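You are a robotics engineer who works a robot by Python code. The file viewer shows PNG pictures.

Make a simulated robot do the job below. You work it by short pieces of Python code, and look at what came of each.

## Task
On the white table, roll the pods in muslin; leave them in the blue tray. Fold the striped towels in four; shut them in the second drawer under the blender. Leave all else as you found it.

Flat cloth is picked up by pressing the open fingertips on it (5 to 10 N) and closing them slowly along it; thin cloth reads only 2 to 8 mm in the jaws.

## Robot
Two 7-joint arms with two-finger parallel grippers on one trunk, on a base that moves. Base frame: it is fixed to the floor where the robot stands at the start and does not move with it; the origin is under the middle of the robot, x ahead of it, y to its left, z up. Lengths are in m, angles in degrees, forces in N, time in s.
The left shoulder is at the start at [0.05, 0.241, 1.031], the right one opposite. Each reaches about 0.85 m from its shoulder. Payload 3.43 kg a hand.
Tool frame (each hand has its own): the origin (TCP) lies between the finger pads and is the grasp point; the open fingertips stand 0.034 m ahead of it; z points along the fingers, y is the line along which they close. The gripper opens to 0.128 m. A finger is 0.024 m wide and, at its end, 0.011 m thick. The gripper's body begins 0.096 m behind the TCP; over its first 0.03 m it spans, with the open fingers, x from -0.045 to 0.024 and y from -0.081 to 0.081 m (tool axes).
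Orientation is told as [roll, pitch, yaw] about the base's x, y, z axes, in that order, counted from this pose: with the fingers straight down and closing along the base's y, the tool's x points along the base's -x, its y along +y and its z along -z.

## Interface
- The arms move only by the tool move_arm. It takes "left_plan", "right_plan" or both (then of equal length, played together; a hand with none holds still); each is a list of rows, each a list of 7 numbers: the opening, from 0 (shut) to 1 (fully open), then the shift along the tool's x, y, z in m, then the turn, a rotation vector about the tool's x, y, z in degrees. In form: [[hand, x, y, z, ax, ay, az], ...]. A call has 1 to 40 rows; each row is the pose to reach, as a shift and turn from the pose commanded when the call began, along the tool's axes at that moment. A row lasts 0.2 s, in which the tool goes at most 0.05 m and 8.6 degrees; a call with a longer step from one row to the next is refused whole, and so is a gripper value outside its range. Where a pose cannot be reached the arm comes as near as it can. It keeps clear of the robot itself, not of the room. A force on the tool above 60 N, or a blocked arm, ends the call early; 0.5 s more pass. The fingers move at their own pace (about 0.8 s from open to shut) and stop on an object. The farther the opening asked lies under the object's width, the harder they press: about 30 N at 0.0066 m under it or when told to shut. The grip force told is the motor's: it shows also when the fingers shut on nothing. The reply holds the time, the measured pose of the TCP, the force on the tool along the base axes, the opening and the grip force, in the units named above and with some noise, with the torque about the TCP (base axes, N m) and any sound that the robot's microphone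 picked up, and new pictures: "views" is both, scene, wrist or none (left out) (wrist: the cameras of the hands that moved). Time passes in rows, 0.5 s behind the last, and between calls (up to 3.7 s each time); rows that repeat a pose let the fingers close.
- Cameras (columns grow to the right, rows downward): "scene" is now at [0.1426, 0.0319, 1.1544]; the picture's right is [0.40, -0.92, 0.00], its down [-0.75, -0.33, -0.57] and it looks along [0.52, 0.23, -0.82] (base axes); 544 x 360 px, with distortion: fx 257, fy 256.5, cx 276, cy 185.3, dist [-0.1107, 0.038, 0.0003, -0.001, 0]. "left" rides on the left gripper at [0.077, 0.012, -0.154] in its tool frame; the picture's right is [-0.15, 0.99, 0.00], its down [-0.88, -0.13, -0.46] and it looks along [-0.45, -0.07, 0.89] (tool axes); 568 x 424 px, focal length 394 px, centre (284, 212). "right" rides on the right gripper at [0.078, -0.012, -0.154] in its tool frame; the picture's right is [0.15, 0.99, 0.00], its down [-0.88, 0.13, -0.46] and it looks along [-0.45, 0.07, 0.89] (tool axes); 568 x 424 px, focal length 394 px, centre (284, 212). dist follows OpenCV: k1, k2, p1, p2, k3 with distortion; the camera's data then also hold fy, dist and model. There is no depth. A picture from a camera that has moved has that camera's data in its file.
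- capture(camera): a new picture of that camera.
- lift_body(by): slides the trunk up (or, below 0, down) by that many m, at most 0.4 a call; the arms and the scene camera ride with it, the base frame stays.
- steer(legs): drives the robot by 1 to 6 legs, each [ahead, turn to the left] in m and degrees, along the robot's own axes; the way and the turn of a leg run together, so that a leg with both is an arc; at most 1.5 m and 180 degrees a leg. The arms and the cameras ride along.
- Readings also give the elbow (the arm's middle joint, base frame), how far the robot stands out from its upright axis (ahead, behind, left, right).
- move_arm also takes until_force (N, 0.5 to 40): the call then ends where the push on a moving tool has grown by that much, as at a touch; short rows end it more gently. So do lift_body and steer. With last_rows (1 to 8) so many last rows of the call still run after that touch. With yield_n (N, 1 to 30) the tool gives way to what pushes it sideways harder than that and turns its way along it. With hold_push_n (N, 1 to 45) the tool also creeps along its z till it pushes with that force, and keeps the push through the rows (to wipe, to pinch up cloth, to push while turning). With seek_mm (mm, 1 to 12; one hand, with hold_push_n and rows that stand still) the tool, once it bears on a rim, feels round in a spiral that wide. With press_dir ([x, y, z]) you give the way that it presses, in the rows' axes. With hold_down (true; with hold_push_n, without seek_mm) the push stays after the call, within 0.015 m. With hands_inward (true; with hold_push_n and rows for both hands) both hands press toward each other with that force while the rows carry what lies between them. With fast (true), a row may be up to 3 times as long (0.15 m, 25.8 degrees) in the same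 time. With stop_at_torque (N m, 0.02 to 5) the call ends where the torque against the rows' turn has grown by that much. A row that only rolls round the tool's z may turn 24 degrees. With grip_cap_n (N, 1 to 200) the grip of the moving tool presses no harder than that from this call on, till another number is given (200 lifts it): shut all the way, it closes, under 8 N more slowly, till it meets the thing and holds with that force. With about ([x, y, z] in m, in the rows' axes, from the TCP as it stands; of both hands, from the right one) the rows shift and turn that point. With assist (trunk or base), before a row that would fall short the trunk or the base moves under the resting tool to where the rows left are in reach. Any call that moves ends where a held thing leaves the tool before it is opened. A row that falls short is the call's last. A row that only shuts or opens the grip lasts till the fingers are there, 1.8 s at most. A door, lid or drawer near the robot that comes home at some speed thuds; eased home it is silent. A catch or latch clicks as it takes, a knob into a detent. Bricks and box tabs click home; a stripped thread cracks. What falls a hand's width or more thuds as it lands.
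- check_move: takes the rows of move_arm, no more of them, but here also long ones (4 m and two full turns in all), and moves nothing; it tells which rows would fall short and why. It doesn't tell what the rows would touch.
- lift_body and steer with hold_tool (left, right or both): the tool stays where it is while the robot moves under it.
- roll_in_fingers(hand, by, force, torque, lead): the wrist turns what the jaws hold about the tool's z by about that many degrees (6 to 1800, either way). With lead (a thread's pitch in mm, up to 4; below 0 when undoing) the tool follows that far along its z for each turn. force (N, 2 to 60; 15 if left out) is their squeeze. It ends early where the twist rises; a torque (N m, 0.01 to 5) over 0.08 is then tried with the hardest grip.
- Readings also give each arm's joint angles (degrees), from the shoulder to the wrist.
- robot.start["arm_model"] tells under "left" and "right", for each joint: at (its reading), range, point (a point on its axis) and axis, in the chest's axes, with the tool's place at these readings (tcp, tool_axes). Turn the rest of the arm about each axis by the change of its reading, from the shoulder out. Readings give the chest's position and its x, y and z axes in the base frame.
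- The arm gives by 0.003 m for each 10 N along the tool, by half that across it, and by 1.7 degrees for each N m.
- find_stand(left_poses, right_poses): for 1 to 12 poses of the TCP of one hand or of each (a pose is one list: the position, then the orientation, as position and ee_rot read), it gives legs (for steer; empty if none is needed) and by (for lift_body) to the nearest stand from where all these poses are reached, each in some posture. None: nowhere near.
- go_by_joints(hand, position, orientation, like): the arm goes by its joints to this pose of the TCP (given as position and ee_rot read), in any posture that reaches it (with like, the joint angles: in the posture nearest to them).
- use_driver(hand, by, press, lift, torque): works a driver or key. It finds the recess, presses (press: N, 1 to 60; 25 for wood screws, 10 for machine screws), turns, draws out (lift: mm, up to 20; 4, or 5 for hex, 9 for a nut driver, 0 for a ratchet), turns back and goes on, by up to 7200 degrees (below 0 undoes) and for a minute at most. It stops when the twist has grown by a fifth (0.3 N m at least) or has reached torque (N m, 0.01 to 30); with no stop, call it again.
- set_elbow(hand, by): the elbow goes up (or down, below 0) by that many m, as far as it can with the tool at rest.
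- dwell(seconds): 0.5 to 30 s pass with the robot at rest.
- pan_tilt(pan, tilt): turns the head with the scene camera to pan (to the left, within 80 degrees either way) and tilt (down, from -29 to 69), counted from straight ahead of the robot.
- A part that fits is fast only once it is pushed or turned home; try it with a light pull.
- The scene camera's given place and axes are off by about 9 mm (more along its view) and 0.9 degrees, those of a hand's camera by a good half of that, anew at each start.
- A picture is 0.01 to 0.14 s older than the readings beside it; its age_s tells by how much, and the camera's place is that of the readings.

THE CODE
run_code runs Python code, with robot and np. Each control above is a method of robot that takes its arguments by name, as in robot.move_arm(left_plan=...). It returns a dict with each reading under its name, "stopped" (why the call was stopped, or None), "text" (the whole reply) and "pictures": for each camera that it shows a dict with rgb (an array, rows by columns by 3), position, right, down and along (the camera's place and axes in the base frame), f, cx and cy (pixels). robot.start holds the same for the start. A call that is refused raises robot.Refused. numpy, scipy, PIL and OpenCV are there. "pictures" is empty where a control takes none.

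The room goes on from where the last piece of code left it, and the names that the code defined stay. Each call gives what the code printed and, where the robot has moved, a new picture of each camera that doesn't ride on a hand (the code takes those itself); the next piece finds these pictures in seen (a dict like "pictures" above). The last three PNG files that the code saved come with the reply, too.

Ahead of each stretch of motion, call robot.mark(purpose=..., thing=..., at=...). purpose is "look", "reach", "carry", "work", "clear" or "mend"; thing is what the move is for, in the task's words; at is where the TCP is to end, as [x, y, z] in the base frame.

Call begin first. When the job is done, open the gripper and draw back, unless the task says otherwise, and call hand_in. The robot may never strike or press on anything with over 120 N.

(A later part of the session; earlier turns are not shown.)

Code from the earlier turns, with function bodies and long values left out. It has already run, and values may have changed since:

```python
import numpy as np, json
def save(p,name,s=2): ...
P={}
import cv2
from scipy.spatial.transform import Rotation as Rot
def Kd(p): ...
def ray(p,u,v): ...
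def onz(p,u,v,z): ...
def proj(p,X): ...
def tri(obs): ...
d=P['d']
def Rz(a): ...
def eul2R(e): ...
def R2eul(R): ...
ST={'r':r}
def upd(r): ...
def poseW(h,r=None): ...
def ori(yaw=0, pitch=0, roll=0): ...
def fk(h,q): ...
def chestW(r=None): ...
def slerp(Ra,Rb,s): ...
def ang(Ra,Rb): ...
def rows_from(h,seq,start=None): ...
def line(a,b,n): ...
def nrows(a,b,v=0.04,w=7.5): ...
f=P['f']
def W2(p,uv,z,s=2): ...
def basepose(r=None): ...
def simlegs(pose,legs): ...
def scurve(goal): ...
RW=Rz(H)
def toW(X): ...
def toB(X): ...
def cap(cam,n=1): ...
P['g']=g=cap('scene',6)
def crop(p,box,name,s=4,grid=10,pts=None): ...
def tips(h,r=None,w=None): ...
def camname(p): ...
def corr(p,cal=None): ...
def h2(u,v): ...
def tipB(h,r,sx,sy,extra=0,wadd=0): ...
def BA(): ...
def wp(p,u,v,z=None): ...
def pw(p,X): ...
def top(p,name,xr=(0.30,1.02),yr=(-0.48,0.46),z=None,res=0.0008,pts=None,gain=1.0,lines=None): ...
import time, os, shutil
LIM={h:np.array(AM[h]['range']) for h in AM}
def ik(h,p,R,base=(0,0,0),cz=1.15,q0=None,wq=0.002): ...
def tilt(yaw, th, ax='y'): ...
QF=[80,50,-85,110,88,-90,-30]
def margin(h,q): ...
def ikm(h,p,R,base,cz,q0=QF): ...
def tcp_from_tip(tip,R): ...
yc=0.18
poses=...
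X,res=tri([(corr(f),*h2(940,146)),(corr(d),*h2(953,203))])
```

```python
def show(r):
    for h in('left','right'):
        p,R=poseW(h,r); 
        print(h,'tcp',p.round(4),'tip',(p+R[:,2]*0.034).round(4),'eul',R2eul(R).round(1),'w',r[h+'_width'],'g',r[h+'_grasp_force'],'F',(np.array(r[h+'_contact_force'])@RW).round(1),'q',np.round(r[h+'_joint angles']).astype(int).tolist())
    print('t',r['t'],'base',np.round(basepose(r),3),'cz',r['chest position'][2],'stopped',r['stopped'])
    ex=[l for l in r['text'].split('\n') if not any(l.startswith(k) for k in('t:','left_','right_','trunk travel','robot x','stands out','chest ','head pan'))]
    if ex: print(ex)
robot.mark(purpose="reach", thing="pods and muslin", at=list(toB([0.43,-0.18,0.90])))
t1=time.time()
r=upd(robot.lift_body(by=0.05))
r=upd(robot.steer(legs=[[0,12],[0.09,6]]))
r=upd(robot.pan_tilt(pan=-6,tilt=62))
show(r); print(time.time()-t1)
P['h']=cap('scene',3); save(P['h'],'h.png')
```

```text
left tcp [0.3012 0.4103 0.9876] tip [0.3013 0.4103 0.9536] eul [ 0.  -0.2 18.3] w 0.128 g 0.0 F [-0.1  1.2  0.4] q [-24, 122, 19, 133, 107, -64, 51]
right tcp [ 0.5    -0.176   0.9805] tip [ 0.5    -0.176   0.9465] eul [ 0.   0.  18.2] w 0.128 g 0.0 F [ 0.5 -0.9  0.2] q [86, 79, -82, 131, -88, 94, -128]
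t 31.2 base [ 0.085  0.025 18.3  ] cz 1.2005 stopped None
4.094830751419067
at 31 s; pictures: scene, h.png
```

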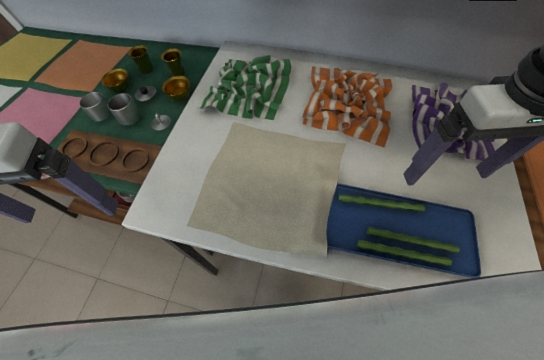

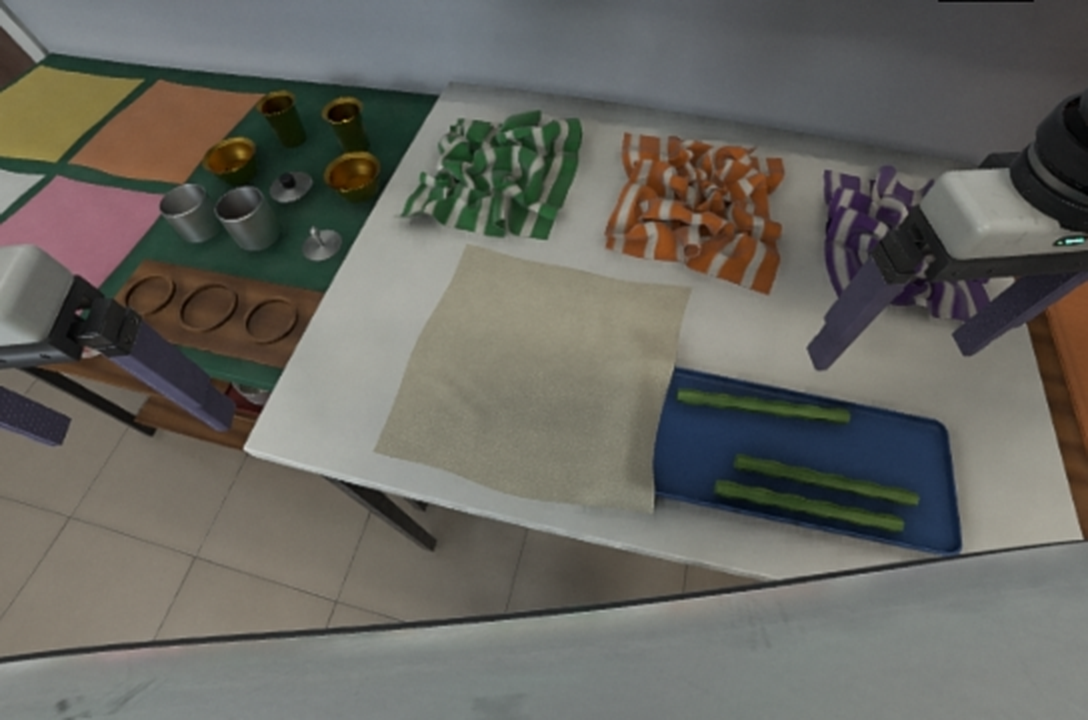

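```python
h_=P['h']
top(h_,'t.png',gain=1.2)
def cur(): 
    r=ST['r']; b=basepose(r); c,Rc=chestW(r); return (c[0],c[1],b[2]),c[2]
def armpts(h,q):
    base,cz=cur(); Rc=Rz(np.radians(base[2])); c=np.array([base[0],base[1],cz])
    t,Rt,pts=fk(h,q); return c+Rc@t,Rc@Rt,c+pts@Rc.T
base,cz=cur()
tg={'right':(np.array([0.4294,-0.183,0.90]),ori(88.6)),'left':(np.array([0.50,0.272,0.90]),ori(-90))}
QT={}
for h in tg:
    q,e1,e2,pts=ik(h,*tg[h],base,cz,QF); QT[h]=q; print(h,q.round(),e1,pts[3])
    qa=np.array(ST['r'][h+'_joint angles'])
    for s_ in np.linspace(0,1,9):
        t,Rt,pts=armpts(h,qa+(q-qa)*s_); print('  tip',(t+Rt[:,2]*.034).round(2),'wrist',pts[5].round(2),'elbow',pts[3].round(2))
```

```text
right [ 74.  85. -91. 143.  76. -81. -11.] 0.0013636289134120949 [ 0.3488 -0.4669  1.1875]
  tip [ 0.5  -0.18  0.95] wrist [ 0.5  -0.17  1.22] elbow [ 0.38 -0.45  1.2 ]
  tip [ 0.43 -0.06  0.97] wrist [ 0.49 -0.18  1.2 ] elbow [ 0.38 -0.45  1.2 ]
  tip [0.4  0.03 1.05] wrist [ 0.49 -0.18  1.19] elbow [ 0.37 -0.45  1.19]
  tip [0.44 0.08 1.12] wrist [ 0.48 -0.18  1.18] elbow [ 0.37 -0.46  1.19]
  tip [0.52 0.09 1.15] wrist [ 0.47 -0.18  1.17] elbow [ 0.36 -0.46  1.19]
  tip [0.6  0.05 1.11] wrist [ 0.46 -0.18  1.16] elbow [ 0.36 -0.46  1.19]
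  tip [ 0.62 -0.02  1.01] wrist [ 0.45 -0.18  1.15] elbow [ 0.36 -0.46  1.19]
  tip [ 0.55 -0.1   0.91] wrist [ 0.44 -0.18  1.14] elbow [ 0.35 -0.46  1.19]
  tip [ 0.43 -0.18  0.87] wrist [ 0.43 -0.18  1.14] elbow [ 0.35 -0.47  1.19]
left [ 80.  28. -89.  94.  81. -87. -43.] 3.688064514193092e-06 [0.2827 0.479  1.1533]
  tip [0.3  0.41 0.95] wrist [0.3  0.41 1.22] elbow [0.06 0.54 1.35]
  tip [0.31 0.46 0.95] wrist [0.28 0.47 1.22] elbow [0.01 0.56 1.3 ]
  tip [0.31 0.48 0.93] wrist [0.27 0.51 1.2 ] elbow [-0.02  0.57  1.24]
  tip [0.33 0.46 0.9 ] wrist [0.28 0.53 1.16] elbow [-0.01  0.57  1.18]
  tip [0.36 0.42 0.87] wrist [0.32 0.52 1.12] elbow [0.02 0.57 1.13]
  tip [0.4  0.37 0.86] wrist [0.37 0.48 1.1 ] elbow [0.08 0.56 1.09]
  tip [0.43 0.32 0.85] wrist [0.42 0.42 1.1 ] elbow [0.15 0.54 1.09]
  tip [0.47 0.28 0.85] wrist [0.47 0.35 1.11] elbow [0.22 0.52 1.11]
  tip [0.5  0.27 0.87] wrist [0.5  0.27 1.14] elbow [0.28 0.48 1.15]
at 31 s; pictures: t.png
```

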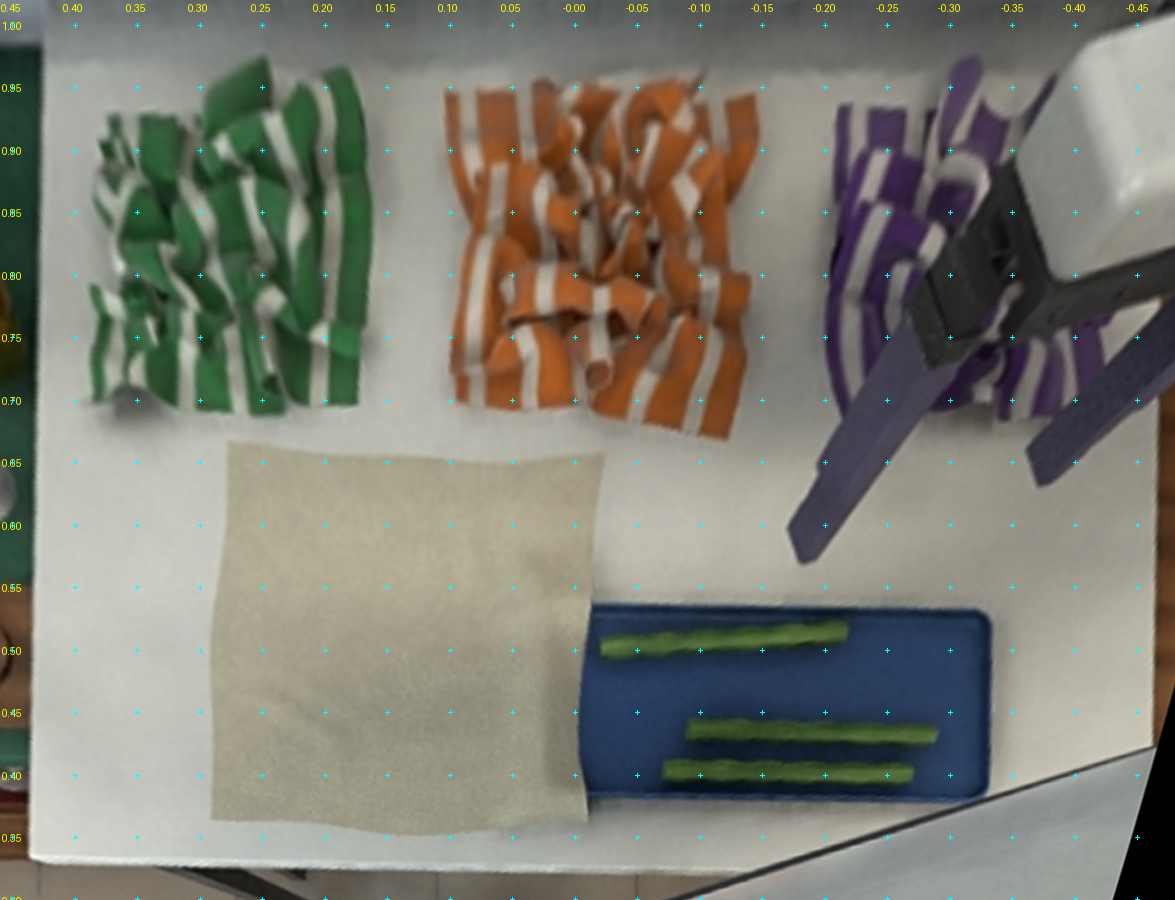

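```python
def eulB(RinW): return [float(v) for v in R2eul(RW@RinW)]
robot.mark(purpose="reach", thing="muslin", at=list(toB([0.51,0.27,0.825])))
r=upd(robot.go_by_joints(hand='left',position=[float(v) for v in toB([0.51,0.27,0.89])],orientation=eulB(ori(-90)),like=[float(v) for v in QT['left']]))
show(r)
def S(h,o=None):
    p,R=poseW(h); return (p,R,ST['r'][h+'_width']/0.128 if o is None else o)
def chk(L=None,R=None):
    kw={}
    if L is not None: kw['left_plan']=rows_from('left',L)
    if R is not None: kw['right_plan']=rows_from('right',R)
    return robot.check_move(**kw)['text']
for sp in (0.15,0.16,0.17,0.18):
    L=[(np.array([0.55,0.18+sp/2,0.84]),ori(-90),0.5)]*2
    Rr=[(np.array([0.50,-0.10,0.90]),ori(-90),0.5),(np.array([0.55,0.18-sp/2,0.84]),ori(-90),0.5)]
    print(sp,chk(L,Rr))
```

```text
left tcp [0.5105 0.2708 0.8903] tip [0.5105 0.2709 0.8563] eul [  0.    0.1 -90.1] w 0.128 g 0.1 F [-0.   0.5 -0.2] q [78, 27, -87, 91, 79, -88, -44]
right tcp [ 0.4999 -0.1758  0.9806] tip [ 0.4999 -0.1758  0.9466] eul [ 0.   0.  18.2] w 0.128 g 0.1 F [ 1.6 -0.5 -1.3] q [86, 79, -82, 131, -88, 94, -128]
t 35.2 base [ 0.085  0.025 18.3  ] cz 1.2004 stopped None
0.15 every row is in reach
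0.16 every row is in reach
0.17 every row is in reach
0.18 every row is in reach
at 35 s; pictures: scene
```

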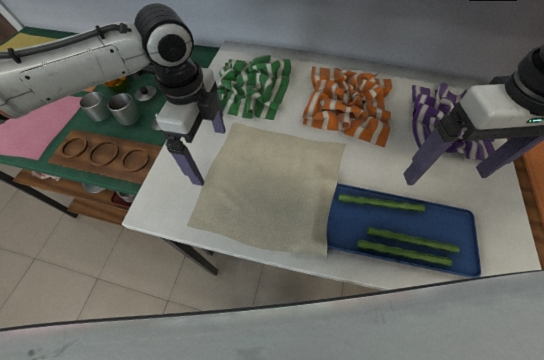

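```python
for sp in (0.08,0.10,0.12,0.13,0.14):
    L=[(np.array([0.55,0.18+sp/2,0.84]),ori(-90),0.5)]*2
    Rr=[(np.array([0.50,-0.10,0.90]),ori(-90),0.5),(np.array([0.55,0.18-sp/2,0.84]),ori(-90),0.5)]
    print(sp,chk(L,Rr))
P['l1']=cap('left'); P['l1']['cam']='left'; save(P['l1'],'l1.png')
_cap=cap
def cap(cam,n=1):
    p=_cap(cam,n); p['cam']=cam; return p
sc=cap('scene',3); crop(sc,(100,0,260,200),'s.png',5,pts=proj(corr(sc),tips('left')))
```

```text
0.08 right hand would fall short: row 2 (row 2: the arm would meet the other arm; short by 0.055 m and 0.0 degrees; another posture of the arm reaches the last pose; with assist the robot looks for a place from which the rows are in reach)
0.1 right hand would fall short: row 2 (row 2: the arm would meet the other arm; short by 0.033 m and 0.0 degrees; another posture of the arm reaches the last pose; with assist the robot looks for a place from which the rows are in reach)
0.12 right hand would fall short: row 2 (row 2: the arm would meet the other arm; short by 0.007 m and 0.0 degrees; another posture of the arm reaches the last pose; with assist the robot looks for a place from which the rows are in reach)
0.13 every row is in reach
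0.14 every row is in reach
at 35 s; pictures: scene, l1.png, s.png
```

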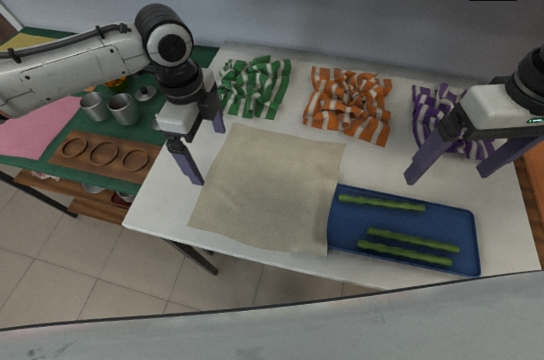

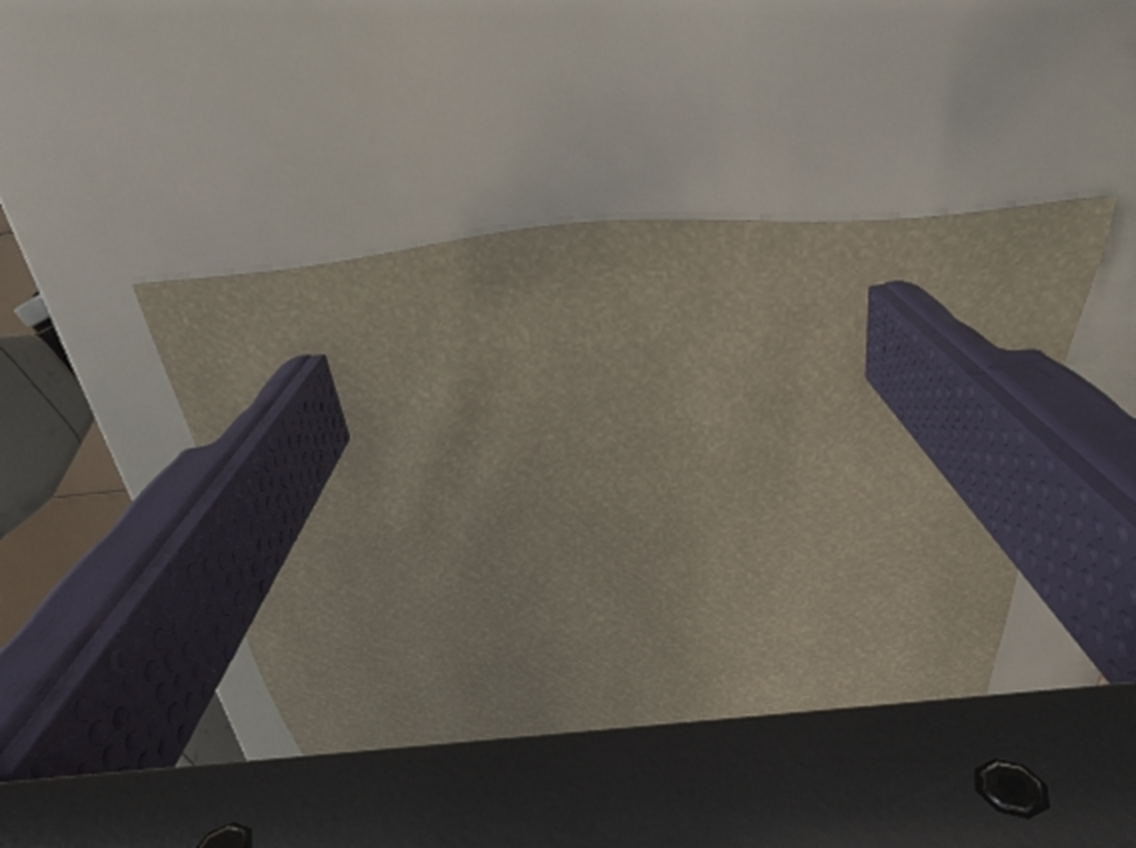

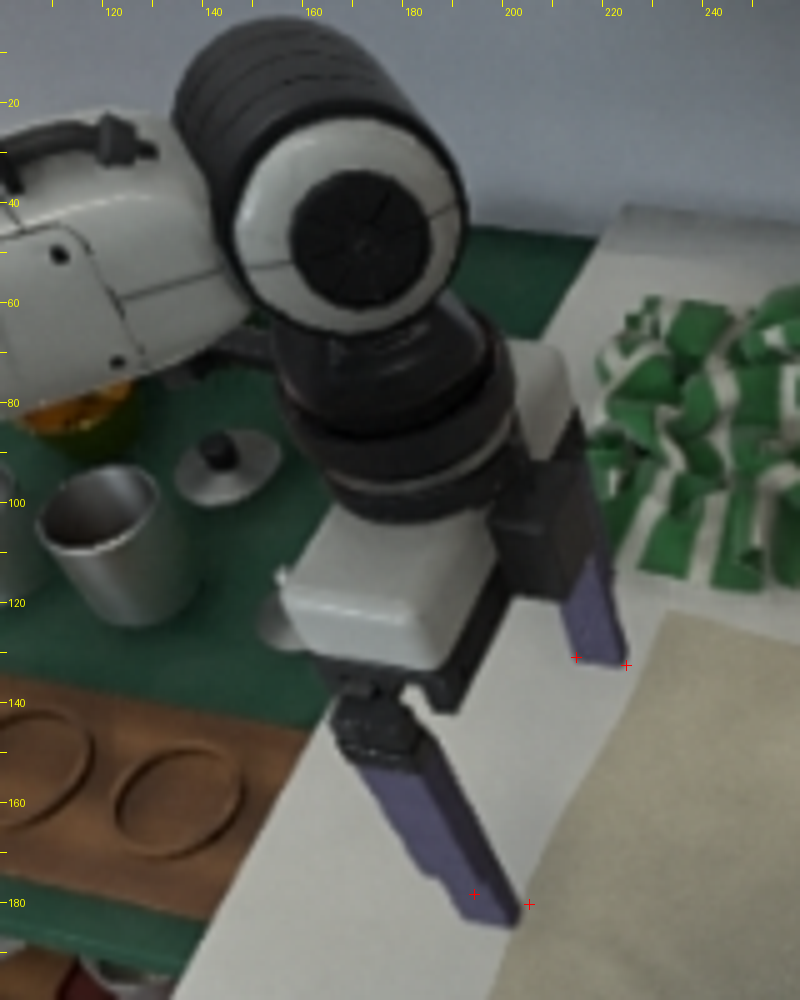

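```python
def T(tip,R,w):
    return (np.array(tip,float)-R[:,2]*0.034,R,w/0.128)
def ease(n,kind='io'):
    s=np.arange(1,n+1)/n
    if kind=='io': return 0.5*s+0.5*(0.5-0.5*np.cos(np.pi*s))
    if kind=='o': return 0.4*s+0.6*np.sin(np.pi/2*s)
    return s
def seg(a,b,n=None,kind='l',v=0.04,w=7.5):
    if n is None: n=nrows(a,b,v*(0.78 if kind!='l' else 1),w*(0.78 if kind!='l' else 1))
    return [(np.array(a[0])+(np.array(b[0])-np.array(a[0]))*s,slerp(a[1],b[1],s),a[2]+(b[2]-a[2])*s) for s in ease(n,kind)]
def pad(seq,n,start=None,front=False):
    if len(seq)>=n: return seq
    return ([start]*(n-len(seq))+seq) if front else (seq+[seq[-1]]*(n-len(seq)))
def clear_shelf(h,seq,verbose=True):
    base,cz=cur(); q=np.array(ST['r'][h+'_joint angles']); worst=9; mm=999; em=0
    for p,R,o in seq:
        q,e1,e2,pts=ik(h,p,R,base,cz,q); em=max(em,e1); mm=min(mm,margin(h,q))
        balls=[(pts[5],0.062),(pts[3],0.075)]+[(pts[3]+(pts[5]-pts[3])*s,0.055) for s in(0.25,0.5,0.75)]+[(p+R@np.array([0.08,0,-0.154]),0.04),(p+R@np.array([0,0.07,-0.11]),0.04),(p+R@np.array([0,-0.07,-0.11]),0.04)]
        for c,rad in balls:
            dx=max(0.672-c[0],0); dz=max(1.146-c[2],c[2]-1.17,0); worst=min(worst,np.hypot(dx,dz)-rad)
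    if verbose: print(h,'shelf clearance %.3f joint margin %.0f ik err %.4f'%(worst,mm,em))
    return worst
def mv(L=None,R=None,views='none',quiet=False,startL=None,startR=None,**kw):
    a={}
    if L is not None and R is not None:
        n=max(len(L),len(R)); L=pad(L,n); R=pad(R,n)
    if L is not None: a['left_plan']=rows_from('left',L,startL)
    if R is not None: a['right_plan']=rows_from('right',R,startR)
    r=upd(robot.move_arm(views=views,**a,**kw))
    if not quiet: show(r)
    return r
Rb=ori(-91.4)
Rr=seg(S('right'),T([0.4294,-0.183,0.84],Rb,0.026),kind='io')
L=pad(seg(S('left'),T([0.51,0.27,0.797],ori(-90),0.128),n=6,kind='io'),len(Rr),S('left'),True)
print(chk(L,Rr)); 
```

```text
every row is in reach
at 35 s; pictures: scene
```

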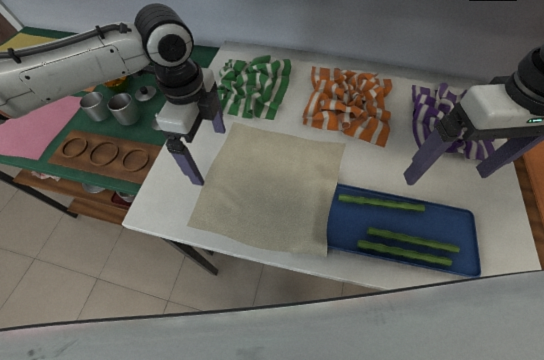

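```python
t1=time.time()
r=mv(L,Rr)
a=S('left',1.0); r=mv(L=seg(a,(a[0]-[0,0,0.015],a[1],1.0),n=12),until_force=5)
print(time.time()-t1)
P['r2']=cap('right'); save(P['r2'],'r2.png')
```

```text
left tcp [0.5095 0.2696 0.831 ] tip [0.5095 0.2696 0.797 ] eul [  0.   0. -90.] w 0.128 g 0.2 F [0.4 2.3 1.1] q [72, 25, -89, 87, 74, -82, -45]
right tcp [ 0.4295 -0.1834  0.8737] tip [ 0.4295 -0.1834  0.8397] eul [ -0.1  -0.  -91.4] w 0.0261 g 0.1 F [0.9 0.3 0.3] q [65, 84, -89, 142, -110, 78, -11]
t 39.4 base [ 0.085  0.025 18.3  ] cz 1.2004 stopped None
["left joints allow a turn about the tool's z of: [120.0, -240.0]", "right joints allow a turn about the tool's z of: [180.0, -160.0]"]
left tcp [0.5105 0.2687 0.8259] tip [0.5105 0.2688 0.7919] eul [  0.    0.1 -90. ] w 0.128 g 0.0 F [-0.3  2.5  1.2] q [72, 25, -90, 86, 74, -82, -46]
right tcp [ 0.4294 -0.1834  0.8738] tip [ 0.4294 -0.1834  0.8398] eul [ -0.1   0.  -91.3] w 0.0261 g 0.1 F [0.9 0.1 0.3] q [65, 84, -89, 142, -110, 78, -11]
t 41.4 base [ 0.085  0.025 18.3  ] cz 1.2004 stopped stopped in row 8 (left hand): the force on the tool changed by as much as was asked; the commanded pose now lies on the row's line, as far along as the tool got
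["left joints allow a turn about the tool's z of: [120.0, -250.0]", "stopped in row 8 (left hand): the force on the tool changed by as much as was asked; the commanded pose now lies on the row's line, as far along as the tool got"]
10.844374656677246
at 41 s; pictures: scene, r2.png
```

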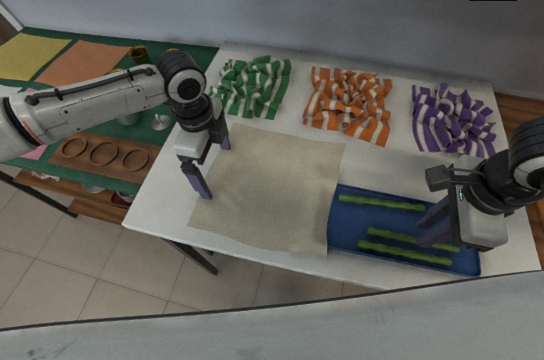

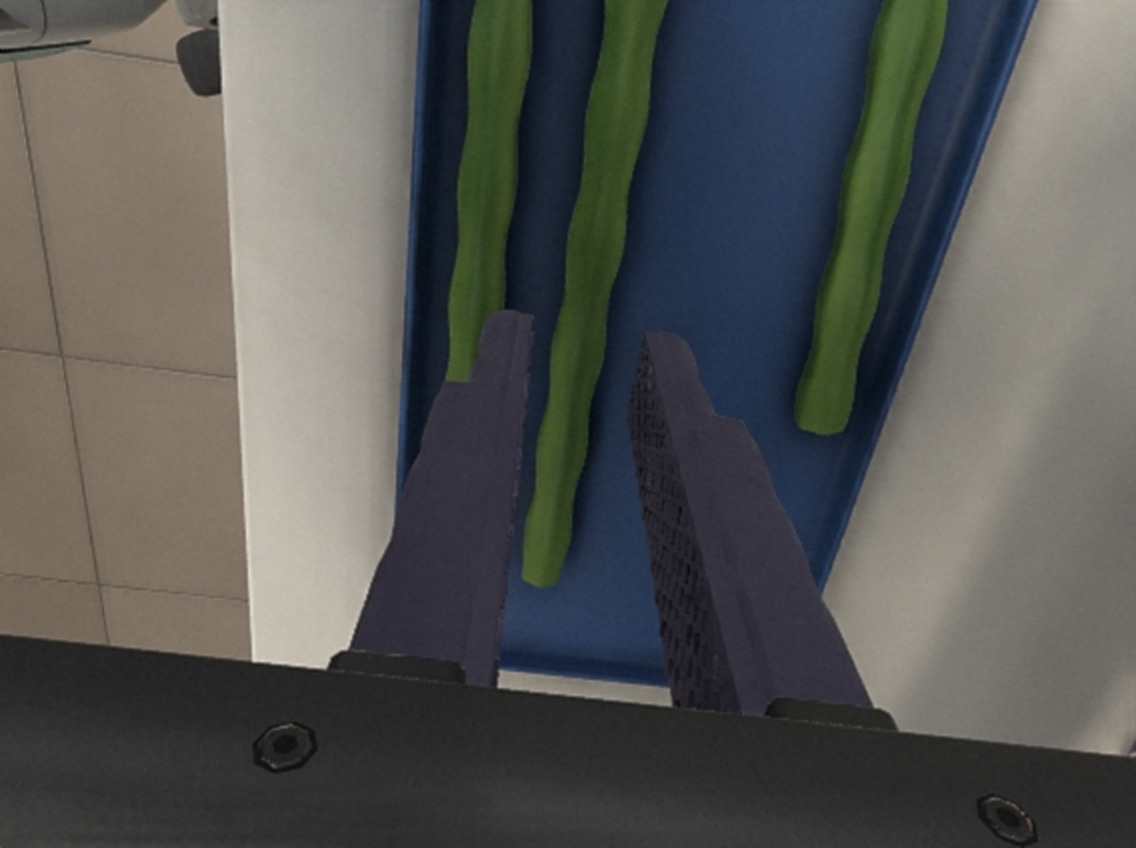

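```python
r2=P['r2']
for nm,l in dict(A=[(501,10),(488,200),(478,290)],B=[(634,10),(597,240),(575,370),(541,572)],C=[(913,10),(868,220),(822,420)]).items():
    print(nm,[wp(r2,*h2(*uv),0.803)[:2].round(4) for uv in l])
print(pw(r2,toW(tips('right')))*2+0.5)
robot.mark(purpose="work", thing="muslin", at=list(toB([0.497,0.315,0.825])))
a=S('left',1.0); a=(a[0]-[0,0,0.001],a[1],1.0)
r=mv(L=[a,a]+seg(a,(a[0]+[-0.013,0.047,0],a[1],1.0),n=7,kind='io'),hold_push_n=4)
sc=cap('scene',3); top(sc,'t.png',gain=1.2)
```

```text
A [array([ 0.3997, -0.1079]), array([ 0.4001, -0.1537]), array([ 0.3992, -0.1792])]
B [array([ 0.4319, -0.1039]), array([ 0.4308, -0.1608]), array([ 0.4298, -0.2003]), array([ 0.4279, -0.2765])]
C [array([ 0.4994, -0.0954]), array([ 0.5036, -0.1461]), array([ 0.5077, -0.2074])]
[[524.4572 401.8949]
 [536.6236 312.7795]
 [625.5758 415.3461]
 [643.3834 327.8308]]
left tcp [0.4971 0.3149 0.8259] tip [0.4972 0.3149 0.7919] eul [  0.1   0.  -90. ] w 0.128 g 0.1 F [-0.2 -0.   4.4] q [71, 32, -89, 90, 74, -81, -50]
right tcp [ 0.4294 -0.1834  0.8738] tip [ 0.4294 -0.1834  0.8398] eul [ -0.1   0.1 -91.3] w 0.0261 g 0.1 F [0.7 0.1 0.2] q [65, 84, -89, 142, -110, 78, -11]
t 43.6 base [ 0.085  0.025 18.3  ] cz 1.2004 stopped None
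["left joints allow a turn about the tool's z of: [120.0, -250.0]"]
at 44 s; pictures: scene, t.png
```

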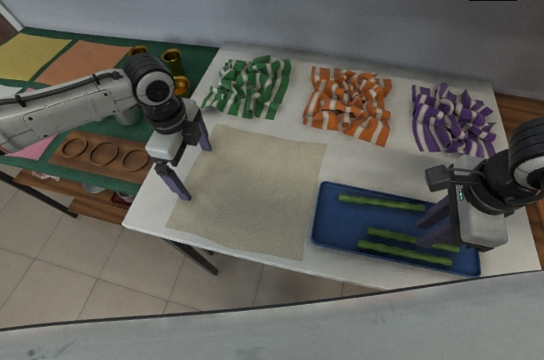

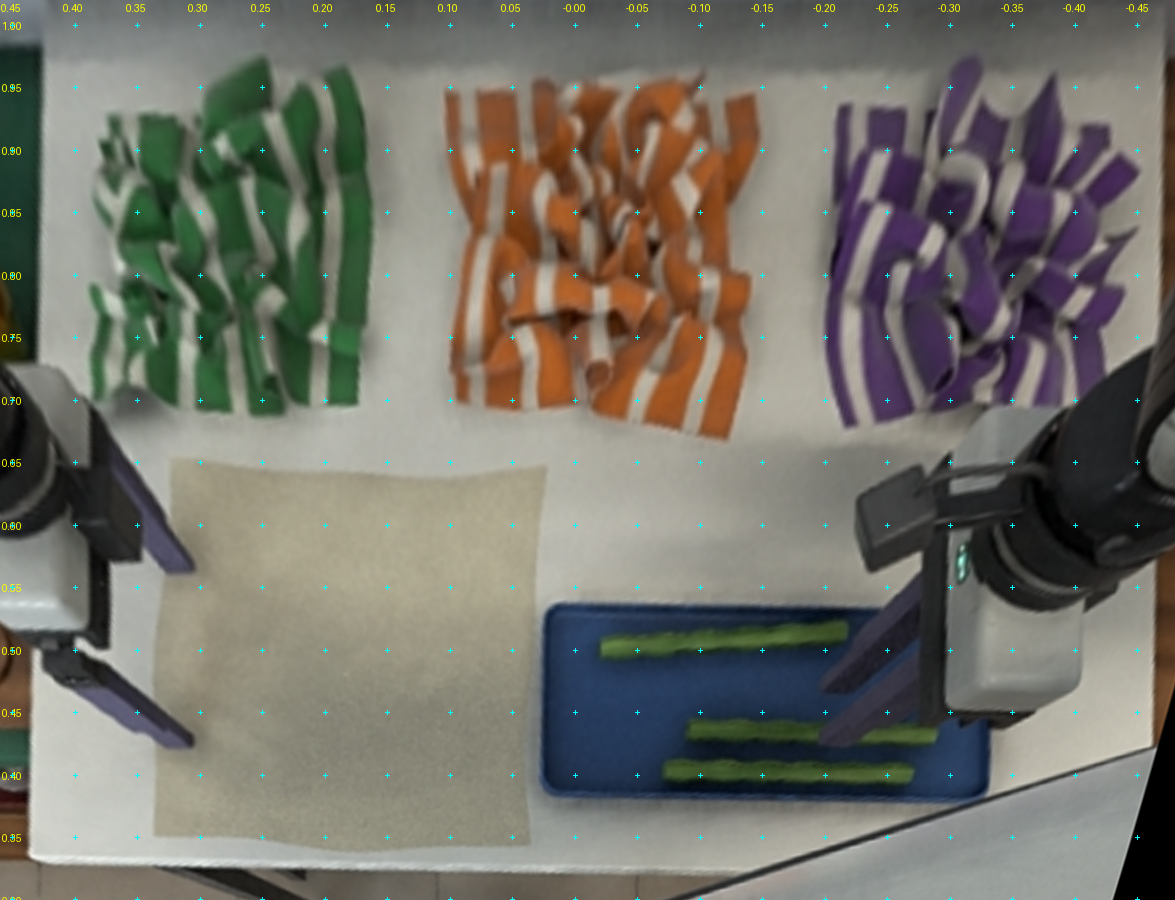

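```python
ZT=0.7905
robot.mark(purpose="reach", thing="pod", at=list(toB([0.430,-0.183,0.8325])))
a=S('left',1.0)
L=seg(a,(a[0]+[0,0,0.02],a[1],1.0),n=2)+seg((a[0]+[0,0,0.02],a[1],1.0),T([0.56,0.345,0.835],ori(-90),0.05),n=4,kind='o')
g0=T([0.430,-0.183,0.7985],Rb,0.026)
r=mv(L,seg(S('right'),g0,n=6,kind='o'))
r=mv(R=[(g0[0],Rb,0.0)],grip_cap_n=8)
P['r3']=cap('right'); save(P['r3'],'r3.png')
```

```text
left tcp [0.559  0.3466 0.8672] tip [0.5591 0.3465 0.8332] eul [  0.1  -0.2 -90.1] w 0.0502 g 0.1 F [-0.2  0.9 -0.1] q [76, 27, -85, 73, 78, -85, -62]
right tcp [ 0.4303 -0.1832  0.8325] tip [ 0.4303 -0.1832  0.7985] eul [ -0.1   0.  -91.3] w 0.0261 g 0.1 F [ 1.1 -0.8  0.8] q [60, 81, -92, 138, -117, 73, -10]
t 45.3 base [ 0.085  0.025 18.3  ] cz 1.2004 stopped None
["left joints allow a turn about the tool's z of: [110.0, -240.0]", "right joints allow a turn about the tool's z of: [180.0, -160.0]"]
left tcp [0.5589 0.3467 0.8668] tip [0.5589 0.3465 0.8328] eul [  0.1  -0.2 -90. ] w 0.0502 g 0.2 F [-0.3  0.8  0. ] q [76, 27, -85, 73, 78, -85, -62]
right tcp [ 0.4302 -0.1827  0.8325] tip [ 0.4302 -0.1826  0.7985] eul [ -0.1   0.1 -91.3] w 0.0165 g 7.0 F [ 1.2 -0.8 -0.1] q [60, 81, -92, 138, -117, 73, -9]
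t 46.4 base [ 0.085  0.025 18.3  ] cz 1.2004 stopped None
["right joints allow a turn about the tool's z of: [180.0, -160.0]"]
at 46 s; pictures: scene, r3.png
```

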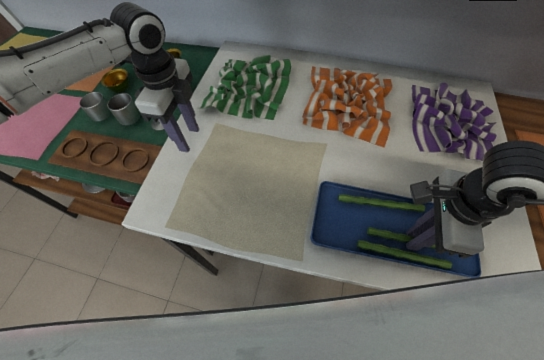

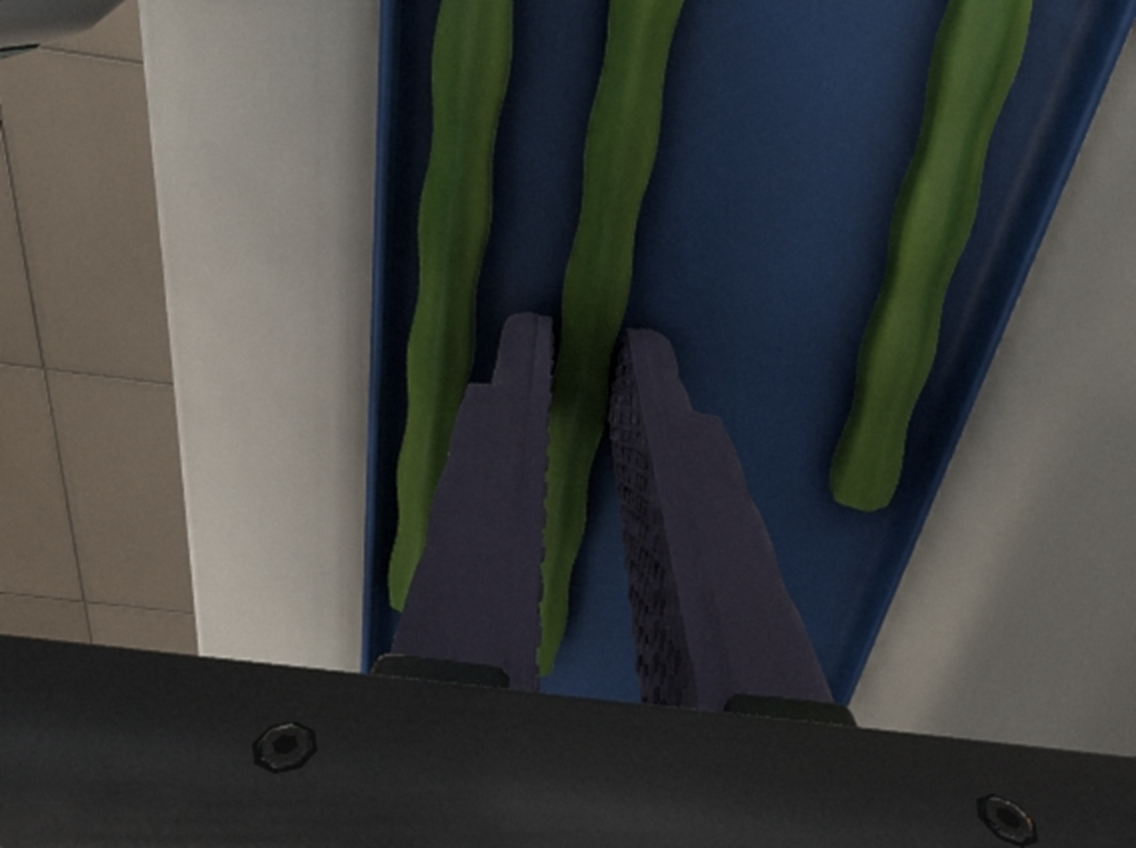

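```python
def arc(a,b,h,n=None,up=0.02,dn=0.02,v=0.04,ow=None):
    """smooth hop from a to b, peak h above the higher end; starts and ends nearly vertical"""
    pa,pb=np.array(a[0]),np.array(b[0]); zt=max(pa[2],pb[2])+h
    s=np.linspace(0,1,400)
    hs=s*s*s*(10-15*s+6*s*s)
    zs=np.where(s<0.5,pa[2]+(zt-pa[2])*(1-(1-np.clip(s/0.35,0,1))**2),pb[2]+(zt-pb[2])*(1-(1-np.clip((1-s)/0.35,0,1))**2))
    Pp=np.c_[pa[0]+(pb[0]-pa[0])*hs,pa[1]+(pb[1]-pa[1])*hs,zs]
    A=ang(a[1],b[1])
    ds=np.maximum(np.linalg.norm(np.diff(Pp,axis=0),axis=1),np.diff(hs)*A/7.5*v)
    wgt=1+1.2*np.exp(-(s[1:]/0.12)**2)+2.0*np.exp(-((1-s[1:])/0.12)**2)
    c=np.r_[0,np.cumsum(ds*wgt)]
    if n is None: n=int(np.ceil(c[-1]/v))
    out=[]
    for ci in np.linspace(0,c[-1],n+1)[1:]:
        si=np.interp(ci,c,s); hi=np.interp(si,s,hs)
        out.append((np.array([np.interp(si,s,Pp[:,k]) for k in range(3)]),slerp(a[1],b[1],hi),a[2]+(b[2]-a[2])*hi))
    return out
Rm=ori(-91.2)
robot.mark(purpose="carry", thing="pod", at=list(toB([0.572,0.181,0.8305])))
b=T([0.572,0.181,0.7965],Rm,0)
seq=arc(S('right',0),b,0.035); print(len(seq)); clear_shelf('right',seq[::3]+[b]); print(chk(R=seq))
r=mv(R=seq)
P['r4']=cap('right'); save(P['r4'],'r4.png')
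```

```text
13
right shelf clearance 0.065 joint margin 5 ik err 0.0000
every row is in reach
left tcp [0.5589 0.3465 0.8669] tip [0.559  0.3464 0.8329] eul [  0.1  -0.2 -90.1] w 0.0502 g 0.0 F [-0.5  0.8 -0.2] q [76, 27, -85, 73, 78, -85, -62]
right tcp [0.5729 0.1806 0.8297] tip [0.573  0.1806 0.7957] eul [  0.2   0.  -91.3] w 0.0162 g 5.7 F [ 0.5 -0.3  1.4] q [72, 6, -86, 65, -108, 84, -10]
t 49.5 base [ 0.085  0.025 18.3  ] cz 1.2003 stopped None
["right joints allow a turn about the tool's z of: [190.0, -160.0]"]
at 49 s; pictures: scene, r4.png
```

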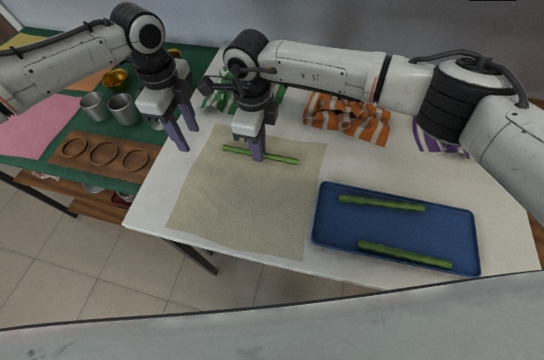

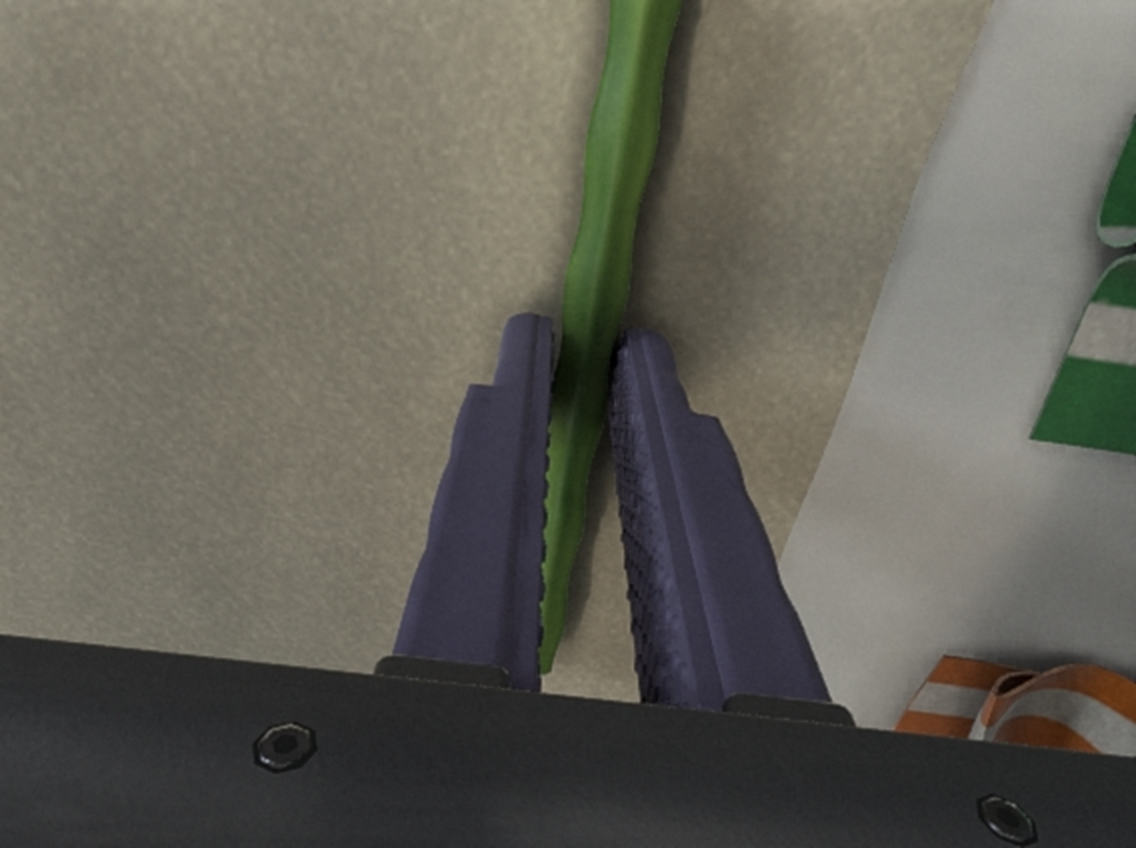

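```python
r3=P['r3']
top(r3,'t1.png',xr=(0.36,0.55),yr=(-0.30,-0.08),z=0.804,res=0.00025,gain=1.5)
top(r2,'t2.png',xr=(0.36,0.55),yr=(-0.30,-0.08),z=0.804,res=0.00025,gain=1.5)
```

```text
at 49 s; pictures: t1.png, t2.png
```

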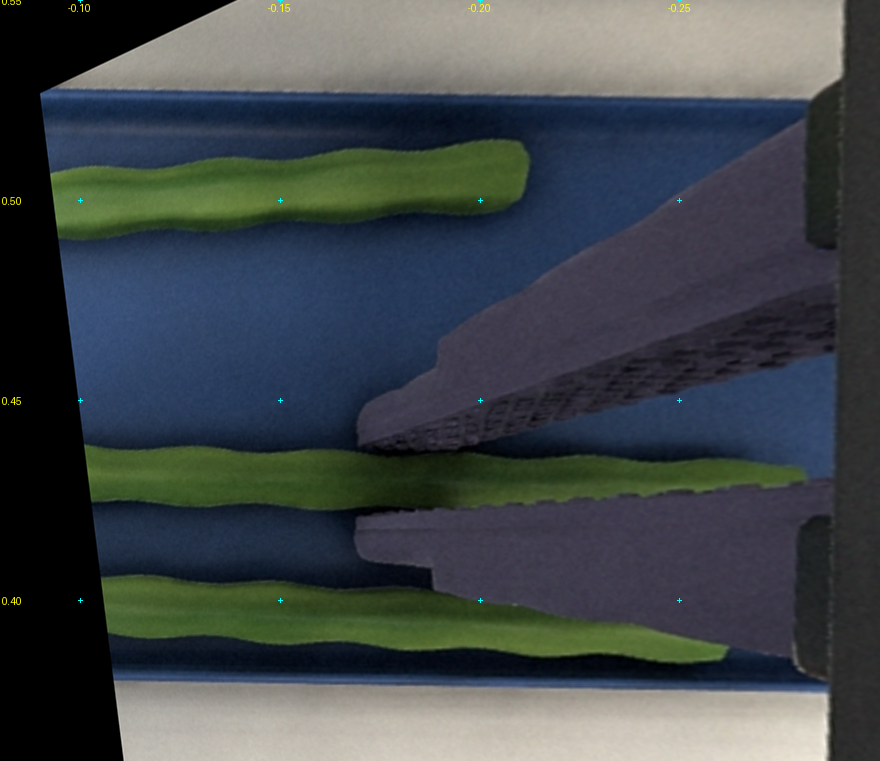

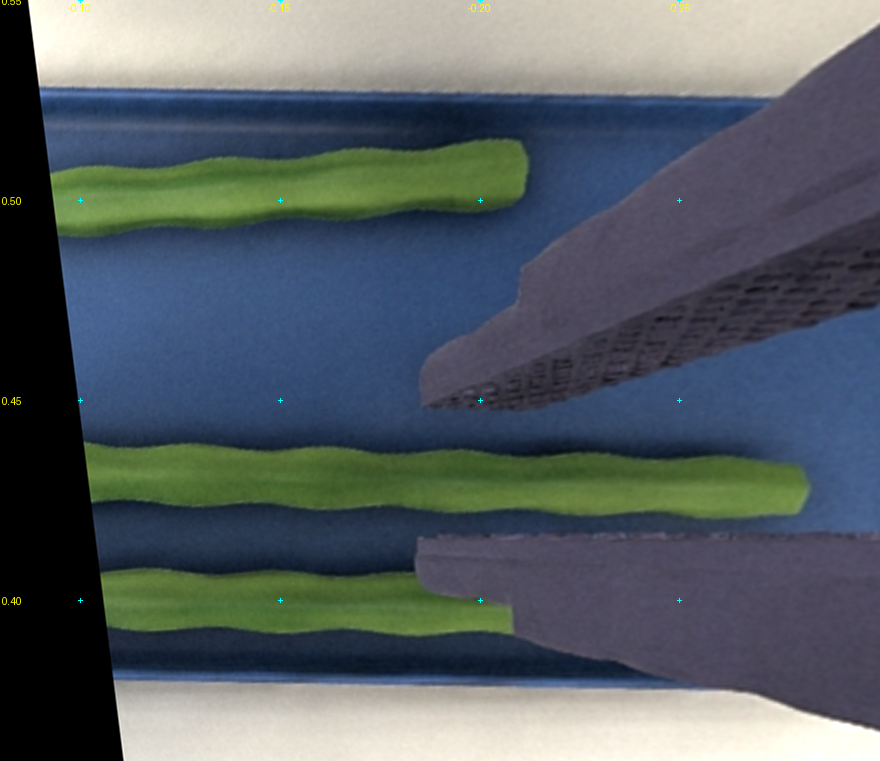

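```python
robot.mark(purpose="reach", thing="pod", at=list(toB([0.4992,-0.110,0.8325])))
a=S('right',0.024/0.128); Rc_=ori(-86)
b=T([0.4992,-0.110,0.7985],Rc_,0.024)
seq=[a,a]+arc(a,(b[0]+[0,0,0.012],b[1],b[2]),0.025)+seg((b[0]+[0,0,0.012],b[1],b[2]),b,n=2)
r=mv(R=seq)
r=mv(R=[(b[0],b[1],0.0)])
P['r5']=cap('right'); save(P['r5'],'r5.png')
```

```text
left tcp [0.5589 0.3467 0.8668] tip [0.5589 0.3465 0.8328] eul [  0.1  -0.2 -90. ] w 0.0502 g 0.0 F [-0.4  0.8  0.1] q [76, 27, -85, 73, 78, -85, -62]
right tcp [ 0.4986 -0.1107  0.8328] tip [ 0.4987 -0.1107  0.7988] eul [  0.1   0.  -86. ] w 0.0244 g 0.0 F [ 2.  -0.1  0.9] q [64, 63, -87, 123, -112, 79, -14]
t 53.1 base [ 0.085  0.025 18.3  ] cz 1.2003 stopped None
["right joints allow a turn about the tool's z of: [190.0, -160.0]"]
left tcp [0.5589 0.3465 0.8668] tip [0.559  0.3464 0.8328] eul [  0.1  -0.2 -90.1] w 0.0502 g 0.1 F [-0.4  0.7  0.1] q [76, 27, -85, 73, 78, -85, -62]
right tcp [ 0.499  -0.1093  0.8332] tip [ 0.4988 -0.1093  0.7992] eul [ -0.3   0.  -86. ] w 0.0165 g 7.4 F [2.  0.2 0.1] q [64, 62, -87, 122, -111, 80, -14]
t 54.1 base [ 0.085  0.025 18.3  ] cz 1.2003 stopped None
["right joints allow a turn about the tool's z of: [190.0, -160.0]"]
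at 54 s; pictures: scene, r5.png
```

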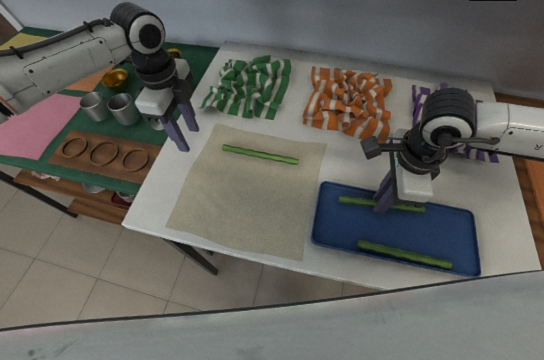

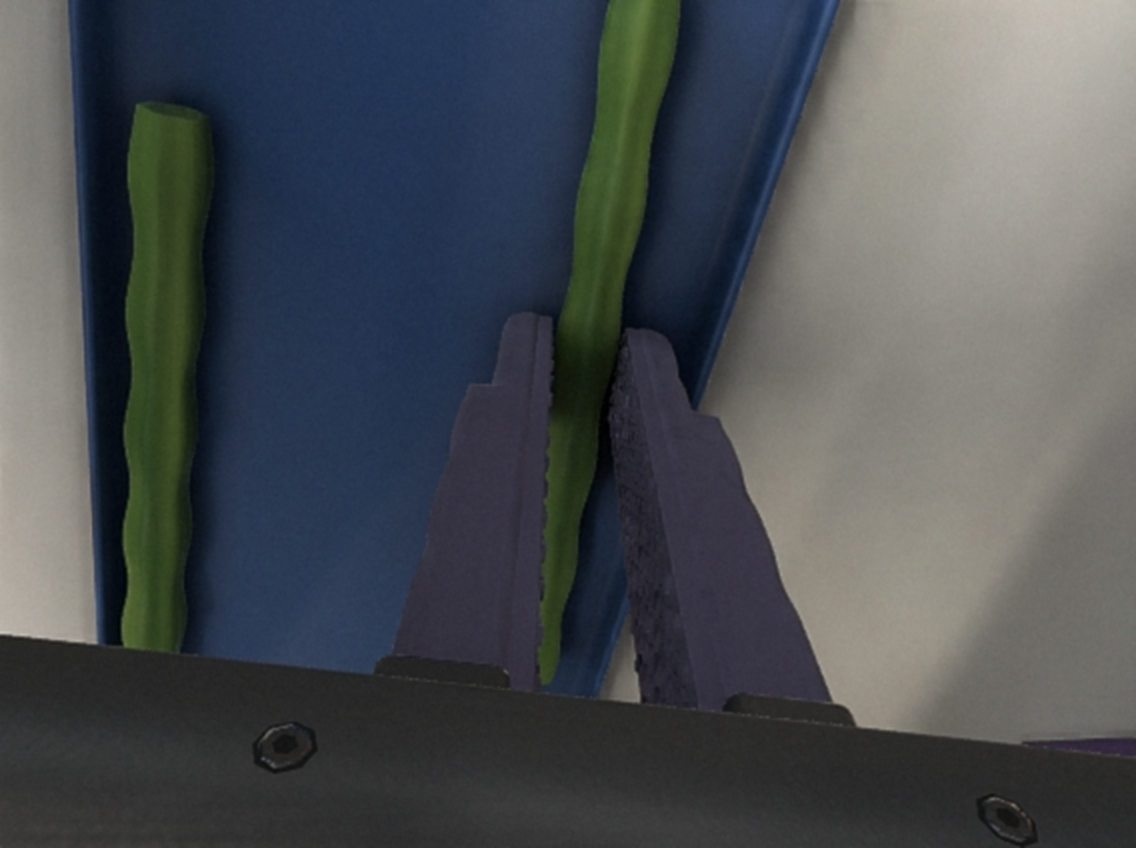

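```python
def podfit(p,xr,yr,z):
    arr,xs,ys=top(p,None,xr=xr,yr=yr,z=z,res=0.0005)
    A=arr.astype(int); m=(A[...,1]-A[...,2]>28)&(A[...,1]-A[...,0]>8)
    n,lab,st,cen=cv2.connectedComponentsWithStats(m.astype(np.uint8))
    for i in range(1,n):
        if st[i,4]<1500: continue
        ii,jj=np.nonzero(lab==i); X=xs[ii];Y=ys[jj]; k=np.polyfit(Y,X,1); yc=(Y.min()+Y.max())/2
        print('pod Y %.4f..%.4f c %.4f X %.4f yaw %.1f'%(Y.min(),Y.max(),yc,np.polyval(k,yc),-90-np.degrees(np.arctan(k[0]))))
sc=cap('scene',2)
podfit(sc,(0.5,0.64),(0.03,0.33),0.8); podfit(sc,(0.37,0.44),(-0.32,0.02),0.803)
robot.mark(purpose="carry", thing="pod", at=list(toB([0.543,0.185,0.8305])))
b=T([0.5425,0.185,0.7968],Rm,0)
r=mv(R=arc(S('right',0),b,0.035))
P['r6']=cap('right'); save(P['r6'],'r6.png')
```

```text
pod Y 0.0860..0.2780 c 0.1820 X 0.5707 yaw -91.4
pod Y -0.2590..-0.0710 c -0.1650 X 0.3948 yaw -92.8
left tcp [0.5589 0.3465 0.8669] tip [0.559  0.3464 0.8329] eul [  0.1  -0.2 -90.1] w 0.0502 g 0.1 F [-0.8  0.2  0.2] q [76, 27, -85, 73, 78, -85, -62]
right tcp [0.5433 0.1848 0.8304] tip [0.5434 0.1848 0.7964] eul [  0.2   0.  -91. ] w 0.0162 g 7.0 F [1.1 0.6 1.1] q [71, 6, -87, 72, -108, 85, -5]
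t 56.8 base [ 0.085  0.025 18.3  ] cz 1.2003 stopped None
["right joints allow a turn about the tool's z of: [200.0, -170.0]"]
at 57 s; pictures: scene, r6.png
```

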